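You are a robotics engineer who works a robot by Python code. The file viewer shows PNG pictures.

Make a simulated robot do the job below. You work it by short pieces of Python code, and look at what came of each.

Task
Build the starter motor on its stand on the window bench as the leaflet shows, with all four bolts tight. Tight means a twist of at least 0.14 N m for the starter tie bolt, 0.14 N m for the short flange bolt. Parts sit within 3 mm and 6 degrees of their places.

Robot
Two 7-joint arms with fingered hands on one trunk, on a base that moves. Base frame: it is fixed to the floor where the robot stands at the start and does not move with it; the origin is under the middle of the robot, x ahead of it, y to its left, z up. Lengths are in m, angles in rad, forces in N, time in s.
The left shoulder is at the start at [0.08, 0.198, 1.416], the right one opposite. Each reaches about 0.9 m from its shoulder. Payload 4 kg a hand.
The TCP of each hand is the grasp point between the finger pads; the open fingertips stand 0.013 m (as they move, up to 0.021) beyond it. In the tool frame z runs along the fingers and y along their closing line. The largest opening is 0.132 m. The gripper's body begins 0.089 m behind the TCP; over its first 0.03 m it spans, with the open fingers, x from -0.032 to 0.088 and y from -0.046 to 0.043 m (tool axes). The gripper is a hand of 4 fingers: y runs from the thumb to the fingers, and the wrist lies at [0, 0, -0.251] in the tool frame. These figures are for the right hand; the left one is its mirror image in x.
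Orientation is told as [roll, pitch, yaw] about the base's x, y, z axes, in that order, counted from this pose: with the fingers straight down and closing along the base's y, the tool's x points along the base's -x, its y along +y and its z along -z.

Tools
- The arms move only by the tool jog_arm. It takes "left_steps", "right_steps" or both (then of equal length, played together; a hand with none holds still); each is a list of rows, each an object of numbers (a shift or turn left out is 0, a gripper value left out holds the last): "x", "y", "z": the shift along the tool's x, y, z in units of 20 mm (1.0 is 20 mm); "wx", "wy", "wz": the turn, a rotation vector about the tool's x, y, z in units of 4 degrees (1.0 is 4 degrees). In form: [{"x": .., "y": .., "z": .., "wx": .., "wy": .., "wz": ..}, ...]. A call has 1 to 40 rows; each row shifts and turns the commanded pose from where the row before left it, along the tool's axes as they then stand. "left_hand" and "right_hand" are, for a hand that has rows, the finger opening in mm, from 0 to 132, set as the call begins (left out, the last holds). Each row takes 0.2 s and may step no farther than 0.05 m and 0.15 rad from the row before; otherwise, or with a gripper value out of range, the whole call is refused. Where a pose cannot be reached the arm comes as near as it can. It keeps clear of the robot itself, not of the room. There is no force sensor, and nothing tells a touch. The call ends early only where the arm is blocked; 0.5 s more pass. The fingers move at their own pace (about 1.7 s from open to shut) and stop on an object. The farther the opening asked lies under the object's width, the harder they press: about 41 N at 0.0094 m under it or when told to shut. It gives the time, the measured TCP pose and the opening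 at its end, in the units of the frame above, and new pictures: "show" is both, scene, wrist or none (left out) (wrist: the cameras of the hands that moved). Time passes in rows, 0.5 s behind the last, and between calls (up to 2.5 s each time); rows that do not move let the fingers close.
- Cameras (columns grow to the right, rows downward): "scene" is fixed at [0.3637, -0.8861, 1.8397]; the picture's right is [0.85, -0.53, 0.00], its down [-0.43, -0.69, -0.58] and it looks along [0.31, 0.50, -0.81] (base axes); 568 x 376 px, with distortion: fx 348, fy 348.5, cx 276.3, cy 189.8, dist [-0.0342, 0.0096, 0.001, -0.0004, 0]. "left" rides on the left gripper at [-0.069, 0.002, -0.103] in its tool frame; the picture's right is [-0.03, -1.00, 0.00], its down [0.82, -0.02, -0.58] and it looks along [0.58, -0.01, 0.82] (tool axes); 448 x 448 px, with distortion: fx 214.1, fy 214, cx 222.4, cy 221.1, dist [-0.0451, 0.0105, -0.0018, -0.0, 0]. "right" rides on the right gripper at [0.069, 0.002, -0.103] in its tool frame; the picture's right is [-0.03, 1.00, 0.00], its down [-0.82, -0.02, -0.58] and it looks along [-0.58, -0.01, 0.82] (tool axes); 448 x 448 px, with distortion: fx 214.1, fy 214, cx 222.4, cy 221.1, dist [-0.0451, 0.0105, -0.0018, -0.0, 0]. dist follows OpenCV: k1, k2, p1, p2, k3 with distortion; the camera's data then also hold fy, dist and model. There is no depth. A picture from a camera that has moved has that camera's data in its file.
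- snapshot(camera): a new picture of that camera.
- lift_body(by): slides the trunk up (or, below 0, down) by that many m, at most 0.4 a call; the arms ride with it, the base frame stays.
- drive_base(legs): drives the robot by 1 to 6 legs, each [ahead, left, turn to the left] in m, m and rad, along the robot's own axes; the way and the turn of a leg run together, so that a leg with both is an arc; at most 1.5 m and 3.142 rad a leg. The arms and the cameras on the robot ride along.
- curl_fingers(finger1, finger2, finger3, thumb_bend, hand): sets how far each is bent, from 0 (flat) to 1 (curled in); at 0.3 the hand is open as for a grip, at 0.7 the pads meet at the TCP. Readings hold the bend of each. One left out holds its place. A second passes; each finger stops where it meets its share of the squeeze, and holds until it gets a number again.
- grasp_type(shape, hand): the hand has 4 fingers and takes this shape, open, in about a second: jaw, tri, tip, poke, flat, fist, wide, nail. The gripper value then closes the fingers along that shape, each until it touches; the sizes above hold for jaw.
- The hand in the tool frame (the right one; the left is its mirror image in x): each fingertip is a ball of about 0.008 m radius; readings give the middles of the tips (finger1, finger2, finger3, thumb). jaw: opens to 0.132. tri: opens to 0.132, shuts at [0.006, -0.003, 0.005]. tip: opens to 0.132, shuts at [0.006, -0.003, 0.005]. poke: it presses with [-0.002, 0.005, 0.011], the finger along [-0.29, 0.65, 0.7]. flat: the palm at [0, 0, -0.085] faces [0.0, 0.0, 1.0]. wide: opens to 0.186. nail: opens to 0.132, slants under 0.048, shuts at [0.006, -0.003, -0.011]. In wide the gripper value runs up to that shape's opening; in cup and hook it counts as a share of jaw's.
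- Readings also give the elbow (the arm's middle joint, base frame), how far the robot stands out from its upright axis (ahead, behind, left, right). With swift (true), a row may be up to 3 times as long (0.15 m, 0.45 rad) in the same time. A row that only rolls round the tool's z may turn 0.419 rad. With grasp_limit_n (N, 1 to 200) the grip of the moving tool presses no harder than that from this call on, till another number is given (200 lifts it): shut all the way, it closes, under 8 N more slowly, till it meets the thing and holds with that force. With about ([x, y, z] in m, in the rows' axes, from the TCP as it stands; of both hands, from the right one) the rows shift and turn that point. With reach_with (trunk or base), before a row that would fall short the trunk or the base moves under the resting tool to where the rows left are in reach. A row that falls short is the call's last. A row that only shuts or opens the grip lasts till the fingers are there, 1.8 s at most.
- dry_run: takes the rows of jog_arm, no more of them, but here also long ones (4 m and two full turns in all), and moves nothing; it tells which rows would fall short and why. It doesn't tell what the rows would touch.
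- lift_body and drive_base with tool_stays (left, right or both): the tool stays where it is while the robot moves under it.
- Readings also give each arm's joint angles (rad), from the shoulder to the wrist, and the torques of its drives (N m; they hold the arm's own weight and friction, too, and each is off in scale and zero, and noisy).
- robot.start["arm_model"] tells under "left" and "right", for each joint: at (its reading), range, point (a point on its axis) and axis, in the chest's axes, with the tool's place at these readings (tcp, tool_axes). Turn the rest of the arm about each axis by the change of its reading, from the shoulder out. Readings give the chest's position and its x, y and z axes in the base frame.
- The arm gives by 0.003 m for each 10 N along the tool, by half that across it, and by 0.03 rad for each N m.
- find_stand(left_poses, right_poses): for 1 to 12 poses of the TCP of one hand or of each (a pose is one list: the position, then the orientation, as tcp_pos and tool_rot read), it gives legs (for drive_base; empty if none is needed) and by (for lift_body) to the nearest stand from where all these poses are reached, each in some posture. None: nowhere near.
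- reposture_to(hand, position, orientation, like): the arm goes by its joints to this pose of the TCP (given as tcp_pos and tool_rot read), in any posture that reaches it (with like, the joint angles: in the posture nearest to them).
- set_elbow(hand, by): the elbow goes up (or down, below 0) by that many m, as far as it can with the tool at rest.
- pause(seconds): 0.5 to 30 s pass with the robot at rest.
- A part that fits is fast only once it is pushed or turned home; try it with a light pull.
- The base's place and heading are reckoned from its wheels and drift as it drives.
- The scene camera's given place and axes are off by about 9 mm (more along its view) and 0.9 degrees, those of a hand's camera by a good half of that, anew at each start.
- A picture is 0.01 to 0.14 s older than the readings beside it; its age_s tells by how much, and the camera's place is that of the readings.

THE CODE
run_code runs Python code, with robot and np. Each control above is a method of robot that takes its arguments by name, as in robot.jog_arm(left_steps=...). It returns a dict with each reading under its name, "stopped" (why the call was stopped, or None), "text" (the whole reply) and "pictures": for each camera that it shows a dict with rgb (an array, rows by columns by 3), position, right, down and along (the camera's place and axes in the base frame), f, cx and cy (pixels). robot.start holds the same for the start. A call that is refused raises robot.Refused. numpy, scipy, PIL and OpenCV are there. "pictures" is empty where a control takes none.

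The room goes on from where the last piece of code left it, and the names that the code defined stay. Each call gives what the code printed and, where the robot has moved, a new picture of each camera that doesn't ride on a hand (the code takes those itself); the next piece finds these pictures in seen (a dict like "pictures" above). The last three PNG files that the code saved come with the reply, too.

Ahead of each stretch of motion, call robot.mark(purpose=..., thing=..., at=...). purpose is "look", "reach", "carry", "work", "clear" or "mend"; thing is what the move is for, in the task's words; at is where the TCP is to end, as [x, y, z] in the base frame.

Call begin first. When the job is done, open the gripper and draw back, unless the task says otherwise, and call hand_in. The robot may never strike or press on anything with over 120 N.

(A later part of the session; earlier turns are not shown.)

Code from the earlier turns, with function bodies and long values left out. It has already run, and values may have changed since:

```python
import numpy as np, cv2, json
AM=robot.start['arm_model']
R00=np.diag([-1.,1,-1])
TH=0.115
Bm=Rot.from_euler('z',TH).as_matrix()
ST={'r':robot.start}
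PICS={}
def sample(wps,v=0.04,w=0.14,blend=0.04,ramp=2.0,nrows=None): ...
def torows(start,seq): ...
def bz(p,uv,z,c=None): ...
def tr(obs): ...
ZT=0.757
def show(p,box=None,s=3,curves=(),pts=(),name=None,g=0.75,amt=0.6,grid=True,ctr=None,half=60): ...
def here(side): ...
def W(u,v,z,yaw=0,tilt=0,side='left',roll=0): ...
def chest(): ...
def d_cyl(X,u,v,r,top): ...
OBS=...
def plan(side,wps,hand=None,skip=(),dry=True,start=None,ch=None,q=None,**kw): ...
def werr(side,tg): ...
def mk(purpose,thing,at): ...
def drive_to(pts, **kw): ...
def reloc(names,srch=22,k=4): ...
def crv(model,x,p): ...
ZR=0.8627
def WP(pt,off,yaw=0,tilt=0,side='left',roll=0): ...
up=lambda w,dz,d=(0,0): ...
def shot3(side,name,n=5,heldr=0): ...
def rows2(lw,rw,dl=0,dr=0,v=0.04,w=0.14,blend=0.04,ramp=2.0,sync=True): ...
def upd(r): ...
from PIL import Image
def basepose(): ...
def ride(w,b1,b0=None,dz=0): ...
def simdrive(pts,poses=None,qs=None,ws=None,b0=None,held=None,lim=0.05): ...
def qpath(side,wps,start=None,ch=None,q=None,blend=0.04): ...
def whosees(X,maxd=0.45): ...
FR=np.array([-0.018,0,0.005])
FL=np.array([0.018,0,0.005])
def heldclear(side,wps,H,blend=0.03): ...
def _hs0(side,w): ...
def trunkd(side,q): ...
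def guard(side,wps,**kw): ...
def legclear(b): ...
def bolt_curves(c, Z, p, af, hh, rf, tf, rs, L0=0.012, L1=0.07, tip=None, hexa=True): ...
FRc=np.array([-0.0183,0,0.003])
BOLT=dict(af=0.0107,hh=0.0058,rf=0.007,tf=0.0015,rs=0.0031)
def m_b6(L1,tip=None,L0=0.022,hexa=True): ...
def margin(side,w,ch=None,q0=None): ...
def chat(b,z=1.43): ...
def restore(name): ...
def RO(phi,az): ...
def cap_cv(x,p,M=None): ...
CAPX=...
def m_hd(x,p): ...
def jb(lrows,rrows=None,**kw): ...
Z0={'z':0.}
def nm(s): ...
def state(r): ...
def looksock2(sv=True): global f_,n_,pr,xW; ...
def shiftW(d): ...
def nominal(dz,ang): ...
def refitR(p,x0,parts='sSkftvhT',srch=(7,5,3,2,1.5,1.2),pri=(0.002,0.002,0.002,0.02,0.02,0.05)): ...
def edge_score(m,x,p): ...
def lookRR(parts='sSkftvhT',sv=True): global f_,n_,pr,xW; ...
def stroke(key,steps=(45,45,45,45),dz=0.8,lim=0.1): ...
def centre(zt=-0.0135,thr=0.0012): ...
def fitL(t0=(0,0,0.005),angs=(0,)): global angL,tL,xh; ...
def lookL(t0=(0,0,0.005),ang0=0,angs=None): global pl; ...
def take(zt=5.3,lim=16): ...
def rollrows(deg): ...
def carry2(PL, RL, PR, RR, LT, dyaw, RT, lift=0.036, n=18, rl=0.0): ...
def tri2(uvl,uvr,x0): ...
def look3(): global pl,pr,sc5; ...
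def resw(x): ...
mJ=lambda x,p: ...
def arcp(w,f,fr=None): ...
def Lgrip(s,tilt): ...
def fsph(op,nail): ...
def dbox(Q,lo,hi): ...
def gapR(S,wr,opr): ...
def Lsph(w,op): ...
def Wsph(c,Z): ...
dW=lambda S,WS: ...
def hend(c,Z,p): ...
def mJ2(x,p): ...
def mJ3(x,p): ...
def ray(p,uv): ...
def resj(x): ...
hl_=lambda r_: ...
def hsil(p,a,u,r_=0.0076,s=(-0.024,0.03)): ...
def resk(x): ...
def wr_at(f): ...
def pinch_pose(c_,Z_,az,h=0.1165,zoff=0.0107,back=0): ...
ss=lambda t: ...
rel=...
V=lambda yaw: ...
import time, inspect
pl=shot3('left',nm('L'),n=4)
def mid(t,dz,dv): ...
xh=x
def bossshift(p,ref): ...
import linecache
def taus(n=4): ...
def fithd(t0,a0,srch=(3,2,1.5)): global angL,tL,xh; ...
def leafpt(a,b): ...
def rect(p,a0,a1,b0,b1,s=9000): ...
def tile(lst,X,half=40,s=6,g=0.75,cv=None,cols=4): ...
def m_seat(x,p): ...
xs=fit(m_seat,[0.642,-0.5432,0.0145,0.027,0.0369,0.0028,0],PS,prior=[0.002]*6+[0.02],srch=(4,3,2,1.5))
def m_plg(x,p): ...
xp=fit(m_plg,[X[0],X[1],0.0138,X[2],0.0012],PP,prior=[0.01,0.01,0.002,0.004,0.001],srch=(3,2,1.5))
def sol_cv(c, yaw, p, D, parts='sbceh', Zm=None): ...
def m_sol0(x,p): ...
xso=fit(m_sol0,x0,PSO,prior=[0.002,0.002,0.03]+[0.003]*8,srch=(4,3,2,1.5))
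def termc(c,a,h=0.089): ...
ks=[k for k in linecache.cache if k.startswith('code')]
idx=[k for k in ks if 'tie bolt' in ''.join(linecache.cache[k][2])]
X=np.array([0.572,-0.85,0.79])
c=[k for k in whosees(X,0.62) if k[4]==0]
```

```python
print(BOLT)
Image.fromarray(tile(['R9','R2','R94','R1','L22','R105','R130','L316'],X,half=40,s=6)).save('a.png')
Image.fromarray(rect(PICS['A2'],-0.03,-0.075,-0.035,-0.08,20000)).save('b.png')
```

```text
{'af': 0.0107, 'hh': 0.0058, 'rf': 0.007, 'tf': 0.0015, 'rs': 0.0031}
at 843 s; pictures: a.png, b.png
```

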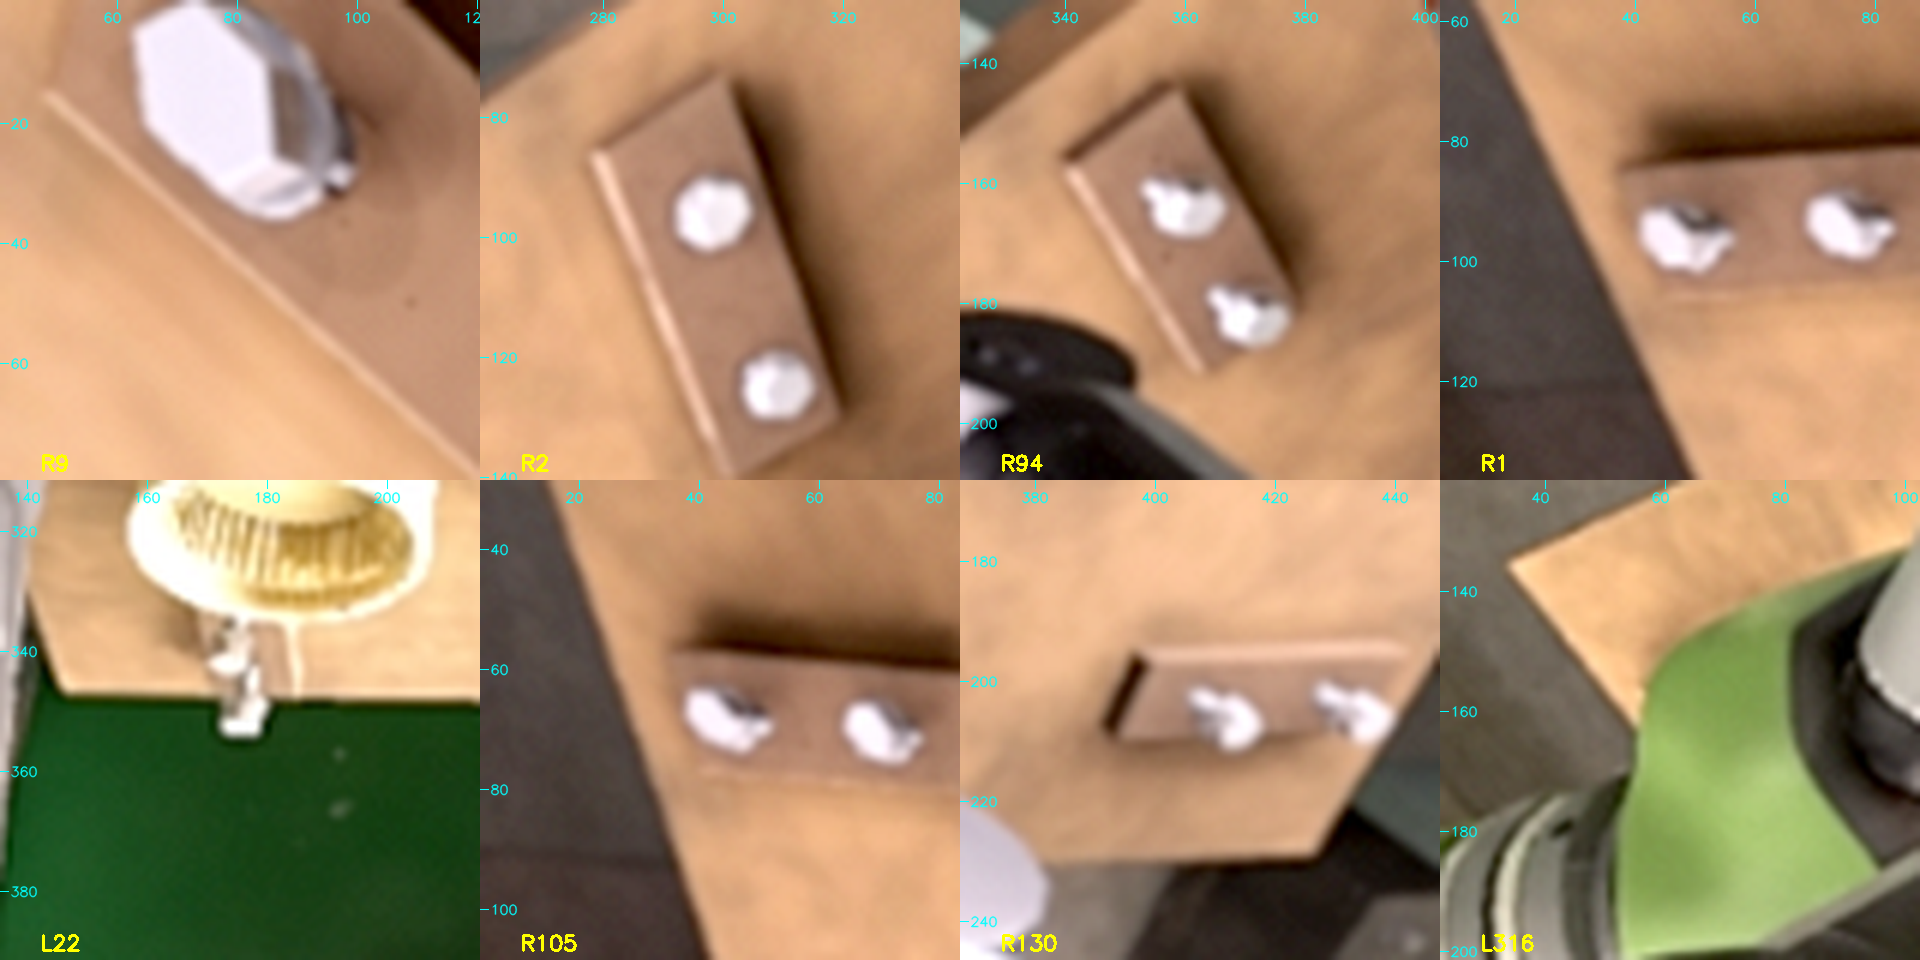

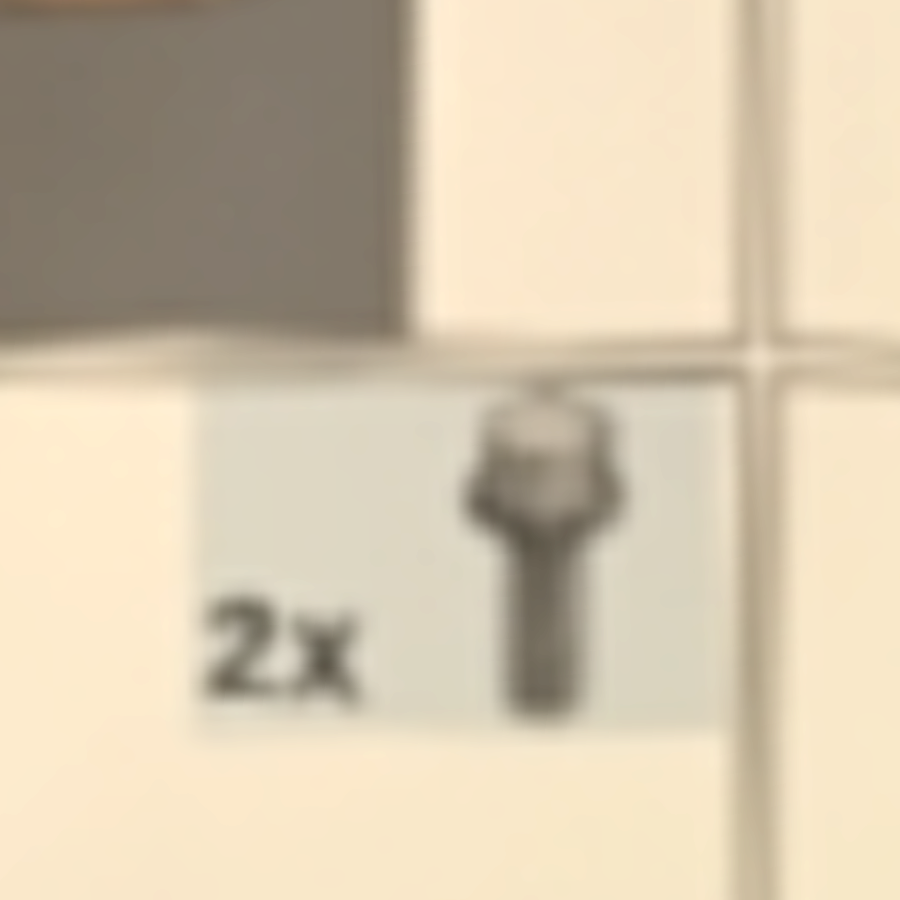

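```python
g=lambda n:PICS[n]
print('a top',tr([(g('R2'),(299,96.3)),(g('R94'),(361.5,165.5)),(g('R1'),(73,93)),(g('R130'),(414.5,207.5))]))
print('b top',tr([(g('R2'),(310,125)),(g('R94'),(372.5,183)),(g('R1'),(45.5,95.5)),(g('R130'),(436.5,207)),(g('R9'),(74,16))]))
print('a base',tr([(g('R94'),(354,160.5)),(g('R1'),(81.5,95)),(g('R130'),(406.5,202.5))]))
print('b base',tr([(g('R94'),(365,178.5)),(g('R1'),(55.5,96)),(g('R130'),(428,202)),(g('R9'),(96,26))]))
print('corner',tr([(g('R94'),(340.5,156)),(g('R2'),(278.5,86)),(g('R130'),(398,195.5))]))
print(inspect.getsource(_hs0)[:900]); print(AM['right']['range']); print(np.degrees(TH),Bm.round(4),R00)
```

```text
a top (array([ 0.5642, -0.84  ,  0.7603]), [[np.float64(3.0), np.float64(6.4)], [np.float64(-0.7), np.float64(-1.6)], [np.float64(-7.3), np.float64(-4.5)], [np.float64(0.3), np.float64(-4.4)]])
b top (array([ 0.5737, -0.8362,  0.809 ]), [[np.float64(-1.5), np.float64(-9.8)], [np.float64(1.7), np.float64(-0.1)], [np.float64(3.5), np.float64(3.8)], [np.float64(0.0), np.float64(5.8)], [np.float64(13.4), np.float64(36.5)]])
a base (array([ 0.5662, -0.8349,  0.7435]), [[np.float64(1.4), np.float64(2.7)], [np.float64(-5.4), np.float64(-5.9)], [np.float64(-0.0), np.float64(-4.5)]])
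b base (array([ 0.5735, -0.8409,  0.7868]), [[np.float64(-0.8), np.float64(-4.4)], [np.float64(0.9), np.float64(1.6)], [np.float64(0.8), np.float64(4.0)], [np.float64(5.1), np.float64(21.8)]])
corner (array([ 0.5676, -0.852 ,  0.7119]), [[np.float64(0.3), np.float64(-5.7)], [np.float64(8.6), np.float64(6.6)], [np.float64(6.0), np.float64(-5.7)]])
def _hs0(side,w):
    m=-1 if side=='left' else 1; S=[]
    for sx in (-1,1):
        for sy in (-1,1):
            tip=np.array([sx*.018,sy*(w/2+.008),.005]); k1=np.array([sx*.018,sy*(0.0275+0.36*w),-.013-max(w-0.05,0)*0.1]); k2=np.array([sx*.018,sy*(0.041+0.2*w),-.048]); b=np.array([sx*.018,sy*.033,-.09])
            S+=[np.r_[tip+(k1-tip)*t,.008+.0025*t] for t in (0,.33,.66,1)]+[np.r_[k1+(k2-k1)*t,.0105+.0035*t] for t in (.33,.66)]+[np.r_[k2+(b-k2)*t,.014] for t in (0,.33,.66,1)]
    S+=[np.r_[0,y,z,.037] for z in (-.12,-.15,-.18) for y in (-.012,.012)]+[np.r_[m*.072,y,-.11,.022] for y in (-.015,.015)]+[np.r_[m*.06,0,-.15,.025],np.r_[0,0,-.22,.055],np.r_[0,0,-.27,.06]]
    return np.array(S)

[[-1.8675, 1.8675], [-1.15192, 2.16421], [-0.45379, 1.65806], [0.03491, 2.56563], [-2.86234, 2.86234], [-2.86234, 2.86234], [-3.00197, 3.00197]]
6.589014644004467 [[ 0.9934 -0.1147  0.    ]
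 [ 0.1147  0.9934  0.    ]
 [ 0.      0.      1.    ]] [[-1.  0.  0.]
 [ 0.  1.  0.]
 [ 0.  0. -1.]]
at 843 s; pictures: none, as the robot has not moved
```

```python
for n,uvs in (('R2',[(299,96.3),(310,125)]),('R94',[(361.5,165.5),(372.5,183)]),('R1',[(73,93),(45.5,95.5)]),('R130',[(414.5,207.5),(436.5,207)]),('R9',[(74,16)])):
    print(n,[bz(g(n),uv,0.788)[:2].round(4) for uv in uvs])
print('a top',tr([(g('R2'),(310,125)),(g('R94'),(372.5,183)),(g('R1'),(73,93)),(g('R130'),(414.5,207.5))]))
print('b top',tr([(g('R2'),(299,96.3)),(g('R94'),(361.5,165.5)),(g('R1'),(45.5,95.5)),(g('R130'),(436.5,207)),(g('R9'),(74,16))]))
print('a base',tr([(g('R94'),(365,178.5)),(g('R1'),(81.5,95)),(g('R130'),(406.5,202.5))]))
print('b base',tr([(g('R94'),(354,160.5)),(g('R1'),(55.5,96)),(g('R130'),(428,202)),(g('R9'),(96,26))]))
```

```text
R2 [array([ 0.5714, -0.856 ]), array([ 0.571 , -0.8169])]
R94 [array([ 0.5712, -0.8576]), array([ 0.5705, -0.8191])]
R1 [array([ 0.5695, -0.8146]), array([ 0.5701, -0.8541])]
R130 [array([ 0.5724, -0.8143]), array([ 0.5715, -0.8552])]
R9 [array([ 0.5707, -0.8555])]
a top (array([ 0.5701, -0.8165,  0.7854]), [[np.float64(0.0), np.float64(-0.5)], [np.float64(-0.1), np.float64(0.3)], [np.float64(-0.0), np.float64(0.5)], [np.float64(-0.5), np.float64(0.3)]])
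b top (array([ 0.5708, -0.856 ,  0.7865]), [[np.float64(0.1), np.float64(-0.4)], [np.float64(0.2), np.float64(0.2)], [np.float64(-0.4), np.float64(0.6)], [np.float64(-0.5), np.float64(-0.1)], [np.float64(0.7), np.float64(-0.0)]])
a base (array([ 0.5717, -0.8161,  0.767 ]), [[np.float64(-0.1), np.float64(0.5)], [np.float64(-0.5), np.float64(-1.4)], [np.float64(0.4), np.float64(-0.6)]])
b base (array([ 0.5712, -0.856 ,  0.7667]), [[np.float64(0.3), np.float64(0.6)], [np.float64(-0.9), np.float64(-0.8)], [np.float64(-0.5), np.float64(-0.8)], [np.float64(-1.5), np.float64(-1.4)]])
at 843 s; pictures: none, as the robot has not moved
```

```python
SEAT=np.array([0.6418,-0.5431,ZR]); PLG=np.array([0.7976,-0.620,0.800]); SOL=np.array([0.6651,-0.3545,ZT]); SB={'a':np.array([0.5705,-0.8163,0.7865]),'b':np.array([0.571,-0.856,0.7865])}
MOT=np.array([0.642,-0.4752])
def hs2(wf,wn):
    S=[]
    for sx,w in ((-1,wf),(1,wn)):
        for sy in (-1,1):
            tip=np.array([sx*.018,sy*(w/2+.008),.005]); k1=np.array([sx*.018,sy*(0.0255+0.42*w),-.0125-max(w-0.05,0)*0.1]); k2=np.array([sx*.018,sy*(0.041+0.2*w),-.048]); b=np.array([sx*.018,sy*.033,-.09])
            for a,b_,ra,rb in ((tip,k1,.008,.0105),(k1,k2,.0105,.0135),(k2,b,.0135,.0135)): S+=[np.r_[a+(b_-a)*t,ra+(rb-ra)*t] for t in np.linspace(0,1,7)]
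    S+=[np.r_[x,y,z,0.004] for x in (-.028,0,.028) for y in np.linspace(-.042,.042,7) for z in np.arange(-.093,-.2,-.015)]
    S+=[np.r_[x,y,z,0.004] for x in (.06,.084) for y in (-.012,.012) for z in (-.098,-.13)]
    return np.array(S)
def site(sol=True):
    o={'yoke':(MOT[0],MOT[1],0.0385,0.9625),'cap':(MOT[0],MOT[1],0.0395,0.991),'boss':(MOT[0],MOT[1],0.0115,1.004),'tb1':(0.5937,-0.475,0.0032,0.982),'tb2':(0.6893,-0.475,0.0032,0.982),'seat':(SEAT[0],SEAT[1],0.0271,ZR),
       'e1':(SEAT[0]-0.037,SEAT[1],0.008,ZR+0.009*sol),'e2':(SEAT[0]+0.037,SEAT[1],0.008,ZR+0.009*sol)}
    if sol: o.update(sol=(SEAT[0],SEAT[1],0.0271,ZR+0.0695),t1=(SEAT[0]-0.013,SEAT[1],0.006,ZR+0.087),t2=(SEAT[0]+0.013,SEAT[1],0.006,ZR+0.087))
    return o
def siteclear(w,S,o,lim=12):
    X=S[:,:3]@w[1].T+w[0]; out={}
    for n,c in o.items():
        d=(d_cyl(X,*c)-S[:,3]).min()*1000
        if n.startswith('tb'): d=min(d,(np.hypot(np.maximum(np.hypot(X[:,0]-c[0],X[:,1]-c[1])-0.008,0),np.maximum(np.abs(X[:,2]-0.973)-0.01,0))-S[:,3]).min()*1000)
        if d<lim: out[n]=round(float(d),1)
    return out
FH=np.array([-0.018,0,0.005])
for tilt in (0,10,15,20,25,30):
  for dy in (-8,0,8):
    w=WP(SEAT+[-0.037,0,0.009+0.019],FH,dy,tilt,'right'); w2=WP(SEAT+[-0.037,0,0.009+0.012],FH,dy,tilt,'right')
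    print(tilt,dy,siteclear(w,hs2(0.008,0.02),site()),'open',siteclear(w2,hs2(0.02,0.02),site()))
print('plunger',siteclear(WP(SEAT+[0,0,0.014],FH,90,0,'right'),hs2(0.028,0.028),site(False)),siteclear(WP(SEAT+[0,0,0.014],[0,0,0.005],90,7,'right'),hs2(0.01,0.01),site(False)))
print('sol',siteclear(WP(SEAT+[0,0,0.048],[0,0,0.005],90,0,'right'),hs2(0.044,0.044),site(False)),siteclear(WP(SEAT+[0,0,0.048],[0,0,0.005],90,0,'right'),hs2(0.066,0.066),site(False)))
print('solpick',siteclear(WP(SOL+[0,0,0.048],[0,0,0.005],15,0,'right'),hs2(0.07,0.07),site(False),30))
```

```text
0 -8 {'yoke': -11.5, 'cap': -12.5, 'tb1': 8.5, 'e1': 11.4, 'sol': 2.2, 't1': 11.3} open {'yoke': -13.2, 'cap': -14.2, 'tb1': 9.3, 'e1': 7.6, 'sol': 3.7}
0 0 {'yoke': -7.0, 'cap': -8.0, 'tb1': 9.9, 'e1': 11.4, 'sol': 3.8} open {'yoke': -8.3, 'cap': -9.3, 'tb1': 8.9, 'e1': 7.6, 'sol': 6.0}
0 8 {'yoke': -1.8, 'cap': -2.8, 'tb1': 8.8, 'e1': 11.4, 'sol': 2.2, 't1': 11.3} open {'yoke': -2.7, 'cap': -3.7, 'tb1': 7.3, 'e1': 7.6, 'sol': 3.7}
10 -8 {'yoke': -4.8, 'cap': -5.8, 'tb1': 7.4, 'e1': 11.4, 'sol': 2.2, 't1': 11.3} open {'yoke': -6.3, 'cap': -7.3, 'tb1': 7.0, 'e1': 7.6, 'sol': 3.7}
10 0 {'yoke': 0.9, 'cap': -0.1, 'tb1': 8.1, 'e1': 11.4, 'sol': 3.8} open {'yoke': -0.3, 'cap': -1.3, 'tb1': 6.5, 'e1': 7.6, 'sol': 6.0}
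10 8 {'yoke': 6.8, 'cap': 5.8, 'tb1': 10.6, 'e1': 11.4, 'sol': 2.2, 't1': 11.3} open {'yoke': 6.1, 'cap': 5.1, 'tb1': 8.5, 'e1': 7.6, 'sol': 3.7}
15 -8 {'yoke': -1.2, 'cap': -2.2, 'tb1': 6.6, 'e1': 11.4, 'sol': 2.2, 't1': 11.3} open {'yoke': -2.6, 'cap': -3.6, 'tb1': 5.3, 'e1': 7.6, 'sol': 3.7}
15 0 {'yoke': 4.9, 'cap': 3.9, 'tb1': 8.9, 'e1': 11.4, 'sol': 3.8} open {'yoke': 3.7, 'cap': 2.7, 'tb1': 6.5, 'e1': 7.6, 'sol': 6.0}
15 8 {'yoke': 10.8, 'cap': 9.8, 'e1': 11.4, 'sol': 2.2, 't1': 11.3} open {'yoke': 9.1, 'cap': 8.1, 'tb1': 10.2, 'e1': 7.6, 'sol': 3.7}
20 -8 {'yoke': 2.4, 'cap': 1.4, 'tb1': 6.7, 'e1': 11.4, 'sol': 2.2, 't1': 11.3} open {'yoke': 0.8, 'cap': -0.2, 'tb1': 4.3, 'e1': 7.6, 'sol': 3.7}
20 0 {'yoke': 8.3, 'cap': 7.3, 'tb1': 9.8, 'e1': 11.4, 'sol': 3.8} open {'yoke': 6.0, 'cap': 5.0, 'tb1': 7.4, 'e1': 7.6, 'sol': 6.0}
20 8 {'cap': 11.9, 'e1': 11.4, 'sol': 2.2, 't1': 11.3} open {'yoke': 10.4, 'cap': 9.4, 'e1': 7.6, 'sol': 3.7}
25 -8 {'yoke': 5.5, 'cap': 4.5, 'tb1': 6.7, 'e1': 11.4, 'sol': 2.2, 't1': 11.3} open {'yoke': 2.8, 'cap': 1.8, 'tb1': 4.3, 'e1': 7.6, 'sol': 3.7}
25 0 {'yoke': 10.2, 'cap': 9.2, 'tb1': 11.2, 'e1': 11.4, 'sol': 3.8} open {'yoke': 7.1, 'cap': 6.1, 'tb1': 9.0, 'e1': 7.6, 'sol': 6.0}
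25 8 {'e1': 11.4, 'sol': 2.2, 't1': 11.3} open {'yoke': 11.6, 'cap': 10.6, 'e1': 7.6, 'sol': 3.7}
30 -8 {'yoke': 7.3, 'cap': 6.3, 'tb1': 7.4, 'e1': 11.4, 'sol': 2.2, 't1': 11.3} open {'yoke': 3.8, 'cap': 2.8, 'tb1': 5.0, 'e1': 7.6, 'sol': 3.7}
30 0 {'yoke': 11.3, 'cap': 10.3, 'e1': 11.4, 'sol': 3.8} open {'yoke': 8.2, 'cap': 7.2, 'tb1': 11.1, 'e1': 7.6, 'sol': 6.0}
30 8 {'e1': 11.4, 'sol': 2.2, 't1': 11.3} open {'cap': 11.8, 'e1': 7.6, 'sol': 3.7}
plunger {'seat': 6.0, 'e1': 7.7, 'e2': 7.7} {'yoke': 5.1, 'cap': 4.1, 'seat': 3.8}
sol {'yoke': 11.6, 'cap': 9.6} {'cap': 10.0}
solpick {'yoke': 14.0, 'cap': 13.0}
at 843 s; pictures: none, as the robot has not moved
```

```python
C0=np.array([0,0,0.005])
PR={'plg':WP(PLG+[0,0,-0.009],FH,65,0,'right'),'bore':WP(SEAT+[0,0,0.02],FH,90,0,'right'),'sol':WP(SOL+[0,0,0.048],C0,15,0,'right'),'solmid':W(0.53,-0.47,0.95,45,0,'right'),'seat':WP(SEAT+[0,0,0.048],C0,90,0,'right'),
 'pb':WP(SB['b']-[0,0,0.0075],FH,60,14,'right'),'pa':WP(SB['a']-[0,0,0.0075],FH,120,14,'right'),'in':WP(SEAT+[-0.037,0,0.025],FH,6,14,'right'),'if':WP(SEAT+[0.037,0,0.025],FH,174,14,'right'),
 'gn':(np.array([0.605,-0.531,0.987]),RO(90,90)),'gf':(np.array([0.679,-0.531,0.987]),RO(90,95))}
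PL_={'tn':(np.array([0.605,-0.543,1.07]),V(0)),'tf':(np.array([0.679,-0.543,1.07]),V(0)),'tn2':(np.array([0.605,-0.543,1.10]),V(0))}
qR=np.array([0.0,0.3,0.5,1.2,2.0,-1.0,0.3]); print(basepose(),chest()[0],ST['r']['right_joint angles'],ST['r']['left_joint angles'])
def best_margin(side,w,ch,qs):
    o=[margin(side,w,ch,q) for q in qs]; o=[k for k in o if k[2]<0.002] or [(-1,qs[0],1)]; return max(o,key=lambda k:k[0])
qcur=np.array(ST['r']['right_joint angles'])
for b,z in (((0.219,-0.671,27.5),1.42),((0.219,-0.671,27.5),1.33),((0.24,-0.64,27.5),1.42),((0.22,-0.62,20),1.40)):
    ch=chat((b[0],b[1],np.radians(b[2])),z); print(b,z,legclear((b[0],b[1],np.radians(b[2]))))
    for n,w in PR.items(): print('   ',n,best_margin('right',w,ch,[qcur])[:2])
    for n,w in PL_.items(): print('   ',n,margin('left',w,ch)[:2])
```

```text
[ 0.0973 -0.6726  0.4258] [ 0.1007 -0.6716  1.4204] [0.108, -0.518, 1.079, 0.904, 2.044, -1.396, 0.279] [-0.452, 0.325, 1.464, 0.237, 1.963, 2.733, -0.525]
(0.219, -0.671, 27.5) 1.42 0.035
    plg (np.float64(0.84), array([ 0.09,  0.16,  0.39,  0.88,  0.52, -1.7 , -1.79]))
    bore (np.float64(0.562), array([-0.28, -0.13,  0.35,  1.6 ,  2.3 ,  2.3 , -0.09]))
    sol (np.float64(0.459), array([-0.53,  0.74,  0.01,  0.49,  0.43, -1.47, -0.4 ]))
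    solmid (np.float64(0.553), array([-0.68, -0.44,  1.1 ,  1.16,  0.85, -2.31, -0.35]))
    seat (np.float64(-1.522), array([-0.31,  1.2 , -1.98,  2.31,  0.59, -1.86,  4.52]))
    pb (np.float64(0.233), array([ 1.16, -0.32, -0.21,  1.98,  0.8 , -1.79, -2.77]))
    pa (np.float64(0.282), array([ 0.82, -0.87,  1.29,  0.76,  0.65, -1.64,  2.72]))
    in (np.float64(0.801), array([-0.58, -0.35,  0.39,  1.76,  0.48, -2.04,  0.03]))
    if (np.float64(0.136), array([-0.11, -0.06,  1.27,  0.17,  0.77, -1.9 ,  2.87]))
    gn (np.float64(0.715), array([ 0.38, -0.44,  0.26,  1.5 ,  2.15, -1.78,  0.3 ]))
    gf (np.float64(0.671), array([ 0.41, -0.38,  0.87,  0.71,  2.19, -1.93,  0.25]))
    tn (np.float64(0.198), array([-0.7 , -0.29,  1.46,  0.83,  2.02,  2.66,  0.67]))
    tf (np.float64(0.391), array([-0.66,  0.09,  1.27,  0.56,  2.18,  2.47,  0.79]))
    tn2 (np.float64(0.09), array([-0.7 , -0.28,  1.57,  0.75,  1.93,  2.77,  0.57]))
(0.219, -0.671, 27.5) 1.33 0.035
    plg (np.float64(0.857), array([ 0.09, -0.04,  0.79,  0.89,  0.66, -2.01, -1.65]))
    bore (np.float64(-1.264), array([-0.28,  0.01,  2.33, -1.23,  0.37, -1.32,  4.27]))
    sol (np.float64(0.765), array([-0.53,  0.49,  0.31,  0.8 ,  0.64, -1.95, -0.18]))
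    solmid (np.float64(0.226), array([-0.68, -0.52,  1.43,  1.08,  1.1 , -2.64, -0.1 ]))
    seat (np.float64(-1.326), array([-0.31,  0.14,  2.33, -1.29,  0.4 , -1.39,  4.33]))
    pb (np.float64(0.49), array([ 1.16, -0.56,  0.19,  2.08,  1.  , -2.16, -2.51]))
    pa (np.float64(0.087), array([ 0.82, -1.06,  1.41,  1.08,  0.8 , -1.97,  2.91]))
    in (np.float64(0.555), array([-0.58, -0.6 ,  0.94,  1.63,  0.64, -2.31,  0.16]))
    if (np.float64(0.004), array([-0.11, -0.13,  1.61,  0.04,  0.88, -2.11,  3.  ]))
    gn (np.float64(0.677), array([ 0.38, -0.48,  0.22,  1.87,  2.12, -1.77,  0.6 ]))
    gf (np.float64(0.666), array([ 0.41, -0.49,  0.85,  1.16,  2.2 , -1.93,  0.58]))
    tn (np.float64(-0.139), array([-0.7 , -0.23,  1.8 ,  0.52,  1.71,  3.  ,  0.36]))
    tf (np.float64(0.157), array([-0.66,  0.2 ,  1.5 ,  0.32,  1.99,  2.71,  0.6 ]))
    tn2 (np.float64(-0.258), array([-0.7 , -0.17,  1.92,  0.34,  1.59,  3.12,  0.24]))
(0.24, -0.64, 27.5) 1.42 0.052
    plg (np.float64(0.931), array([ 0.14,  0.  ,  0.48,  0.97,  0.54, -1.74, -1.83]))
    bore (np.float64(0.562), array([-0.25, -0.28,  0.42,  1.68,  2.3 ,  2.3 , -0.11]))
    sol (np.float64(0.69), array([-0.53,  0.42,  0.24,  0.73,  0.5 , -1.66, -0.32]))
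    solmid (np.float64(0.532), array([-0.7 , -0.59,  1.13,  1.3 ,  0.86, -2.33, -0.32]))
    seat (np.float64(-1.52), array([-0.29,  1.01, -1.97,  2.52,  0.61, -1.9 ,  4.52]))
    pb (np.float64(0.084), array([ 1.35, -0.3 , -0.21,  1.96,  0.82, -1.86, -2.92]))
    pa (np.float64(0.351), array([ 0.98, -0.8 ,  1.03,  1.03,  0.68, -1.78,  2.65]))
    in (np.float64(0.69), array([-0.59, -0.46,  0.38,  1.88,  0.48, -2.03,  0.04]))
    if (np.float64(0.166), array([-0.08, -0.26,  1.44,  0.2 ,  0.76, -1.91,  2.84]))
    gn (np.float64(0.656), array([ 0.52, -0.5 ,  0.26,  1.55,  2.21, -1.97,  0.39]))
    gf (np.float64(0.641), array([ 0.51, -0.5 ,  0.98,  0.68,  2.22, -2.06,  0.29]))
    tn (np.float64(0.171), array([-0.78, -0.35,  1.49,  0.87,  2.  ,  2.69,  0.73]))
    tf (np.float64(0.349), array([-0.74,  0.02,  1.31,  0.61,  2.15,  2.51,  0.83]))
    tn2 (np.float64(0.058), array([-0.78, -0.35,  1.6 ,  0.79,  1.9 ,  2.8 ,  0.63]))
(0.22, -0.62, 20) 1.4 0.056
    plg (np.float64(0.873), array([ 0.04,  0.15,  0.42,  0.91,  0.55, -1.78, -1.84]))
    bore (np.float64(-1.105), array([-0.31, -0.1 ,  2.14, -1.07,  0.31, -1.14,  4.11]))
    sol (np.float64(0.652), array([-0.6 ,  0.52,  0.2 ,  0.69,  0.51, -1.68, -0.37]))
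    solmid (np.float64(0.468), array([-0.73, -0.54,  1.19,  1.23,  0.91, -2.39, -0.38]))
    seat (np.float64(-1.49), array([-0.35,  1.12, -1.94,  2.44,  0.66, -1.99,  4.49]))
    pb (np.float64(0.271), array([ 1.09, -0.25, -0.18,  1.97,  0.87, -1.94, -2.73]))
    pa (np.float64(0.316), array([ 0.78, -0.82,  1.34,  0.71,  0.67, -1.73,  2.69]))
    in (np.float64(0.73), array([-0.6 , -0.42,  0.44,  1.84,  0.53, -2.09, -0.06]))
    if (np.float64(0.16), array([-0.17, -0.1 ,  1.33,  0.19,  0.8 , -1.99,  2.84]))
    gn (np.float64(0.657), array([ 0.38, -0.49,  0.44,  1.42,  2.2 , -1.96,  0.44]))
    gf (np.float64(0.632), array([ 0.37, -0.38,  0.94,  0.67,  2.23, -2.06,  0.36]))
    tn (np.float64(0.093), array([-0.71, -0.36,  1.56,  0.83,  1.93,  2.77,  0.72]))
    tf (np.float64(0.284), array([-0.65,  0.01,  1.37,  0.58,  2.1 ,  2.58,  0.83]))
    tn2 (np.float64(-0.025), array([-0.71, -0.35,  1.68,  0.73,  1.82,  2.89,  0.61]))
at 843 s; pictures: none, as the robot has not moved
```

```python
PR['pb']=WP(SB['b']-[0,0,0.0075],FH,0,14,'right'); PR['pa']=WP(SB['a']-[0,0,0.0075],FH,-120,14,'right'); PR['if']=WP(SEAT+[0.037,0,0.025],FH,-186,13,'right')
Q0={'plg':[0.09,0.16,0.39,0.88,0.52,-1.7,-1.79],'bore':[-0.28,-0.13,0.35,1.6,0.5,-1.9,-1.7],'sol':[-0.53,0.74,0.01,0.49,0.43,-1.47,-0.4],'pb':[1.16,-0.32,-0.21,1.98,0.8,-1.79,-1.7],'pa':[0.82,-0.5,0.5,1.5,0.65,-1.64,0.4],'in':[-0.58,-0.35,0.39,1.76,0.48,-2.04,0.03],'if':[-0.11,-0.06,1.27,0.17,0.77,-1.9,2.87],'gn':[0.38,-0.44,0.26,1.5,2.15,-1.78,0.3],'gf':[0.41,-0.38,0.87,0.71,2.19,-1.93,0.25]}
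PL_['tn2']=(np.array([0.605,-0.543,1.095]),V(0)); res=[]; t0=time.time()
for u in (0.17,0.20,0.23):
  for v in (-0.68,-0.62,-0.56,-0.50):
    for h in (0,10,20,30):
        b=(u,v,np.radians(h)); lc=legclear(b)
        if lc<0.03: continue
        ch=chat(b,1.42); m={n:float(margin('right',PR[n],ch,np.array(Q0[n]))[0]) for n in ('if','sol','plg','pb','pa','gn')}; m['tn2']=float(margin('left',PL_['tn2'],ch)[0]); m['tf']=float(margin('left',PL_['tf'],ch)[0])
        res.append((min(m.values()),u,v,h,lc,m))
res.sort(key=lambda k:-k[0])
for k in res[:14]: print(k)
print(time.time()-t0)
```

```text
(0.346, 0.17, -0.5, 20, np.float64(0.185), {'if': 0.391, 'sol': 0.82, 'plg': 0.715, 'pb': 0.663, 'pa': 0.869, 'gn': 0.346, 'tn2': 0.363, 'tf': 0.503})
(0.334, 0.17, -0.56, 30, np.float64(0.163), {'if': 0.334, 'sol': 0.805, 'plg': 0.798, 'pb': 0.5, 'pa': 0.802, 'gn': 0.464, 'tn2': 0.382, 'tf': 0.517})
(0.288, 0.2, -0.56, 30, np.float64(0.148), {'if': 0.306, 'sol': 0.873, 'plg': 0.893, 'pb': 0.393, 'pa': 0.743, 'gn': 0.405, 'tn2': 0.288, 'tf': 0.481})
(0.278, 0.2, -0.5, 20, np.float64(0.172), {'if': 0.382, 'sol': 0.891, 'plg': 0.825, 'pb': 0.572, 'pa': 0.809, 'gn': 0.29, 'tn2': 0.278, 'tf': 0.473})
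(0.267, 0.17, -0.56, 20, np.float64(0.133), {'if': 0.303, 'sol': 0.654, 'plg': 0.69, 'pb': 0.701, 'pa': 0.842, 'gn': 0.592, 'tn2': 0.267, 'tf': 0.474})
(0.249, 0.17, -0.5, 10, np.float64(0.162), {'if': 0.369, 'sol': 0.674, 'plg': 0.565, 'pb': 0.792, 'pa': 0.917, 'gn': 0.493, 'tn2': 0.249, 'tf': 0.465})
(0.244, 0.17, -0.62, 30, np.float64(0.112), {'if': 0.244, 'sol': 0.614, 'plg': 0.761, 'pb': 0.625, 'pa': 0.788, 'gn': 0.62, 'tn2': 0.311, 'tf': 0.492})
(0.221, 0.2, -0.62, 30, np.float64(0.097), {'if': 0.228, 'sol': 0.704, 'plg': 0.859, 'pb': 0.58, 'pa': 0.728, 'gn': 0.604, 'tn2': 0.221, 'tf': 0.464})
(0.205, 0.23, -0.56, 30, np.float64(0.133), {'if': 0.261, 'sol': 0.93, 'plg': 0.967, 'pb': 0.266, 'pa': 0.686, 'gn': 0.32, 'tn2': 0.205, 'tf': 0.458})
(0.202, 0.23, -0.5, 20, np.float64(0.162), {'if': 0.336, 'sol': 0.953, 'plg': 0.877, 'pb': 0.467, 'pa': 0.753, 'gn': 0.228, 'tn2': 0.202, 'tf': 0.455})
(0.186, 0.2, -0.56, 20, np.float64(0.118), {'if': 0.289, 'sol': 0.743, 'plg': 0.804, 'pb': 0.657, 'pa': 0.781, 'gn': 0.565, 'tn2': 0.186, 'tf': 0.454})
(0.176, 0.2, -0.5, 10, np.float64(0.146), {'if': 0.355, 'sol': 0.768, 'plg': 0.714, 'pb': 0.748, 'pa': 0.853, 'gn': 0.452, 'tn2': 0.176, 'tf': 0.438})
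(0.161, 0.17, -0.56, 10, np.float64(0.116), {'if': 0.294, 'sol': 0.367, 'plg': 0.508, 'pb': 0.722, 'pa': 0.9, 'gn': 0.626, 'tn2': 0.161, 'tf': 0.437})
(0.16, 0.17, -0.5, 30, np.float64(0.215), {'if': 0.424, 'sol': 0.933, 'plg': 0.787, 'pb': 0.355, 'pa': 0.841, 'gn': 0.16, 'tn2': 0.41, 'tf': 0.562})
25.151329278945923
at 843 s; pictures: none, as the robot has not moved
```

```python
OBS['plunger']=('cyl',PLG[0],PLG[1],0.0145,0.800); OBS['solenoid']=('cyl',SOL[0],SOL[1],0.028,0.848)
B1=np.array([0.165,-0.555,np.radians(27)]); b0=basepose()
hvR=W(0.775,-0.648,0.875,45,0,'right'); pkL=(np.array([0.52,-0.225,1.05]),V(-52))
hvR0=ride(hvR,b0,B1); pkL0=ride(pkL,b0,B1); print(hvR0[0],pkL0[0])
Pr,Rr=here('right'); Pl,Rl=here('left')
rw=[(Pr+[-0.005,-0.06,0.0],Rr),(np.array([0.615,-0.62,1.06]),RO(58,112)),(np.array([0.67,-0.73,0.965]),RO(22,165)),hvR0]
lw=[(Pl+[-0.012,0,0.008],Rl),(np.array([0.535,-0.455,1.15]),Rl),(np.array([0.485,-0.385,1.08]),pkL0[1]),pkL0]
qr=plan('right',rw,hand=40,blend=0.03); ql=plan('left',lw,hand=11,blend=0.02)
HWL=Wsph(np.array([0,0,0.0037+0.1908]),np.diag([1.,-1,-1])); heldclear('left',lw,HWL,blend=0.02)
print([margin('left',w)[0] for w in lw],guard('right',rw),guard('left',lw))
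simdrive([B1],poses={'left':pkL0,'right':hvR0},qs={'left':ql,'right':qr},ws={'right':0.132,'left':0.011},held={'left':HWL})
```

```text
[ 0.7024 -0.7932  0.875 ] [ 0.4669 -0.3591  1.05  ]
right 25 rows; every row is in reach | close: {} of 45 | ik 0.0003 [ 0.37  0.32  0.    1.4   0.74 -2.14 -1.51]
left 8 rows; every row is in reach | close: {} of 24 | ik 0.0003 [-0.17 -0.44  1.51  0.89  2.11  2.56 -0.68]
held clear {'motor': (0.005, 0), 'comm': (0.033, 0), 'ear1b': (-0.011, 0), 'bolt1': (-0.007, 0)}
[np.float64(0.115), np.float64(0.016), np.float64(0.134), np.float64(0.224)] 0.074 0.112
drive clear: {('right', 'boss'): (0.047, 19)} of 20
at 843 s; pictures: scene
```

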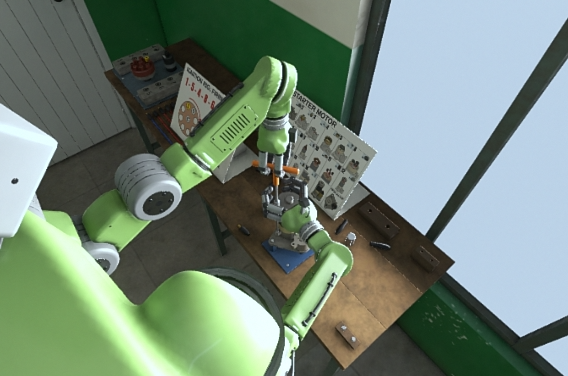

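```python
lw=[(Pl+[-0.010,0.002,0.008],Rl),(np.array([0.565,-0.425,1.16]),Rl),(np.array([0.515,-0.375,1.09]),pkL0[1]),pkL0]
print([margin('left',w)[0] for w in lw]); heldclear('left',lw,HWL,blend=0.02)
rw=[(Pr+[0.0,-0.06,0.0],Rr),(np.array([0.64,-0.615,1.06]),RO(60,105)),(np.array([0.69,-0.73,0.965]),RO(24,160)),hvR0]
Q=qpath('right',rw,blend=0.03); print(np.round([trunkd('right',q) for q in Q],3),trunkd('right',np.array(ST['r']['right_joint angles'])))
qr=plan('right',rw,hand=40,blend=0.03); ql=plan('left',lw,hand=11,blend=0.02)
a,b,A,B=rows2(lw,rw,dl=4,v=0.03,blend=0.025)
for i in range(0,12):
    WSp=np.c_[HWL[:,:3]@A[i][1].T+A[i][0],HWL[:,3]]; print(i,gapR(WSp,B[i],30),gapR(Lsph(A[i],11),B[i],30))
```

```text
[np.float64(0.124), np.float64(0.112), np.float64(0.175), np.float64(0.224)]
held clear {'motor': (0.005, 0), 'comm': (0.033, 0), 'ear1b': (-0.011, 0), 'bolt1': (-0.007, 0)}
[0.086 0.083 0.08  0.078 0.077 0.077 0.078 0.081 0.086 0.092 0.098 0.104 0.111 0.118 0.125 0.133 0.142 0.151 0.16  0.169 0.178 0.186 0.193 0.2
 0.206 0.211 0.216 0.22  0.223 0.227 0.229 0.232 0.233 0.234 0.235 0.235 0.236 0.236 0.235 0.234 0.232 0.23  0.228 0.226 0.223 0.22  0.218] 0.08852753933686297
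right 25 rows; every row is in reach | close: {} of 47 | ik 0.0002 [ 0.37  0.33 -0.    1.4   0.74 -2.14 -1.51]
left 8 rows; every row is in reach | close: {} of 24 | ik 0.0002 [-0.17 -0.49  1.63  0.77  2.19  2.46 -0.59]
0 [50.3 67.2  8. ] [52.6 76.4 53.9]
1 [71.6 82.3 20.9] [72.6 93.2 56.6]
2 [ 97.4 104.3  46.2] [ 97.7 115.1  64.9]
3 [108.  117.6  66.7] [111.5 130.4  79.6]
4 [115.9 131.5  87.5] [125.9 147.   99.7]
5 [141.1 158.1 112. ] [154.1 175.1 127.6]
6 [173.8 191.5 140.7] [186.6 208.7 161.7]
7 [204.1 223.5 172.2] [217.4 242.1 195.7]
8 [230.4 251.5 199. ] [245.2 273.7 226.7]
9 [256.  278.2 226.8] [273.1 304.4 257.7]
10 [280.7 302.5 255.1] [298.  332.1 286.4]
11 [303.4 325.2 281.2] [320.9 353.6 313.4]
at 843 s; pictures: scene
```

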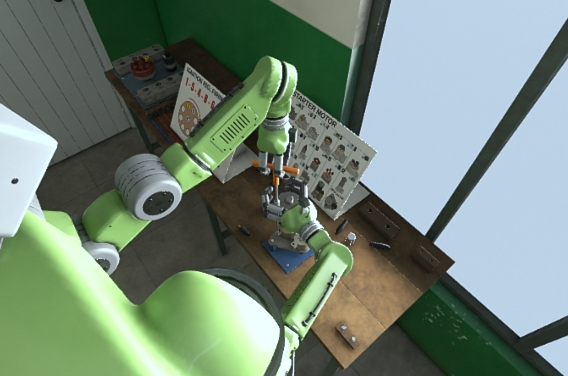

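```python
rw=[(Pr+[0.0,-0.024,0.0],Rr),(np.array([0.635,-0.545,1.085]),RO(78,92)),(np.array([0.67,-0.63,1.045]),RO(54,112)),(np.array([0.70,-0.735,0.96]),RO(24,160)),hvR0]
Q=qpath('right',rw,blend=0.02); print(np.round([trunkd('right',q) for q in Q[:12]],3))
qr=plan('right',rw,hand=40,blend=0.02)
sl0=here('left'); sr0=here('right')
B=sample([sr0]+rw,v=0.03,w=0.14,blend=0.02); A=[sl0]*3+sample([sl0]+lw,v=0.016,blend=0.015,ramp=3); print(len(A),len(B))
for i in range(0,5):
    WSp=np.c_[HWL[:,:3]@A[i][1].T+A[i][0],HWL[:,3]]; print(i,gapR(WSp,B[i],30))
assert min(trunkd('right',q) for q in Q)>0.08
la,rb=torows(sl0,A),torows(sr0,B); n=max(len(la),len(rb)); la+=[Z0]*(n-len(la)); rb+=[Z0]*(n-len(rb))
t=robot.dry_run(left_steps=la,right_steps=rb)['text'].split('\n')[0]; print(t); assert 'every row' in t
mk('reach','plunger',PLG)
r=jb(la,rb,right_hand=46); print(r['text'].split('\n')[0]); print(werr('left',pkL0),werr('right',hvR0))
lookL(t0=(0,0,0.0037),angs=(-1,)); fithd((0,0,0.0037),-1); state(r)
show(pl,s=2,curves=crv(m_hd,xh,pl),name='b.png');
```

```text
[0.086 0.083 0.083 0.084 0.087 0.09  0.093 0.098 0.103 0.109 0.116 0.123]
right 24 rows; every row is in reach | close: {} of 48 | ik 0.0002 [ 0.37  0.3   0.06  1.37  0.74 -2.14 -1.51]
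21 25
0 [50.1 67.1  8. ]
1 [66.5 78.9 17.1]
2 [79.9 90.5 35.6]
3 [ 94.1 106.1  61.3]
4 [109.7 127.7  88.9]
every row is in reach
t: 848.6
(array([-0.2,  0.2,  0.4]), array([ 0.05, -0.02,  0.12])) (array([-0.6, -2.3, -0.8]), array([-0.21,  0.1 ,  0.04]))
L326 handle [ 0.2 -0.2  4. ] turn -1.8 world [ 0.4669 -0.3588  1.0464] -52.7 score 1155
[ 0.2 -0.2  3.9] -1.8 [ 0.4669 -0.3589  1.0464] -52.7 1155
   tau7 0.06 j7 -0.675 finger twist -1.0 tips y [ 12.9  12.1 -12.6 -12.1] z [3.1 4.1 3.9 3.7]
b.png L326 box (0, 0, 448, 448) s 2
at 849 s; pictures: scene, b.png
```

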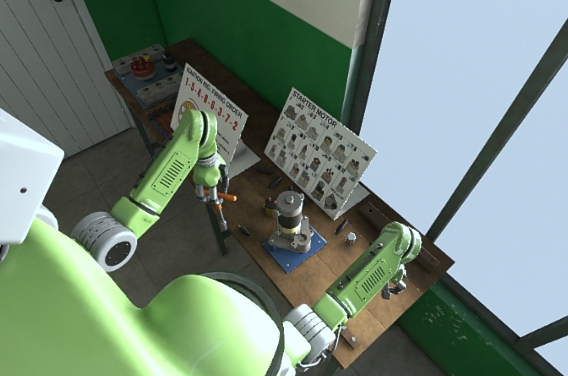

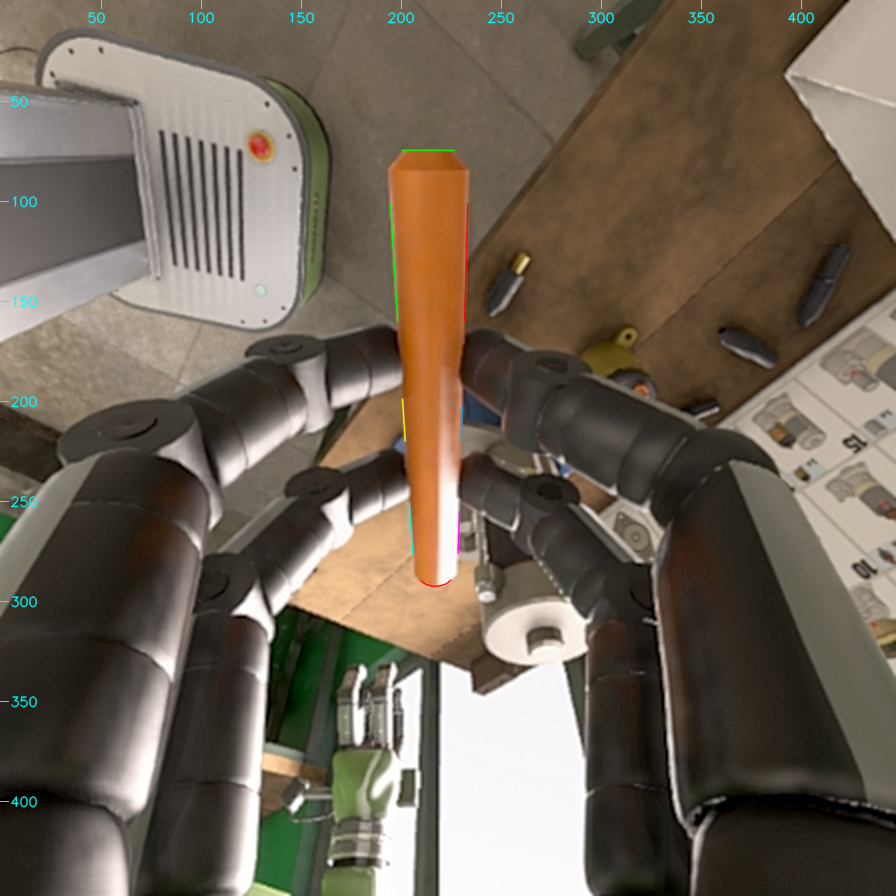

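```python
r=upd(robot.grasp_type(shape='jaw',hand='right'))
c=simdrive([B1],held={'left':HWL}); assert all(v[0]>0.025 for v in c.values())
mk('reach','plunger',hvR[0])
r=drive_to([B1]); print(r['text'].split('\n')[0])
nl,nr=nm('L'),nm('R'); pl=shot3('left',nl,n=6); pr=shot3('right',nr,n=6)
reloc([nl,nr],srch=16); print(basepose(),here('right')[0],here('left')[0])
fithd((0,0,0.0039),-1.8)
Image.fromarray(np.hstack([show(pr,s=2,curves=crv(m_plg,xp,pr)+crv(m_seat,xs,pr)),show(pl,s=2,curves=crv(m_sol0,xso,pl)+crv(cap_cv,CAPX,pl))])).save('a.png')
```

```text
drive clear: {} of 20
stand 16 chest [ 0.1721 -0.5519  1.4119] heading 0.579
t: 851.5
L327 [('L74', 50, [1.1, 0.2]), ('L75', 49, [1.1, 0.3]), ('L3', 16, [1.1, 0.3]), ('L2', 24, [1.1, 0.3])]
R240 [('R14', 71, [1.0, -0.4]), ('R1', 84, [0.8, -0.4]), ('R3', 72, [1.2, -0.5]), ('R2', 70, [0.9, -0.3])]
L327 [('L74', 50, [-0.0, -0.0]), ('L3', 17, [0.0, 0.1]), ('L75', 47, [-0.0, 0.0]), ('L2', 21, [-0.0, 0.1])]
R240 [('R14', 70, [0.0, 0.0]), ('R1', 87, [-0.1, -0.0]), ('R3', 82, [0.3, -0.1]), ('R2', 77, [0.2, 0.1])]
drift 16 [ 7.3 -2.6  4.7]
L327 [-0.4  0.1  0.5  0.3  0.3  0.2]
R240 [ 0.4 -0.1 -0.6 -0.5  1.1 -1.2]
[ 0.1673 -0.5549  0.4687] [ 0.7791 -0.6467  0.8737] [ 0.5226 -0.2214  1.0493]
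[ 0.1 -0.2  3.9] -1.9 [ 0.5228 -0.2214  1.0454] -49.7 1128
at 852 s; pictures: scene, a.png
```

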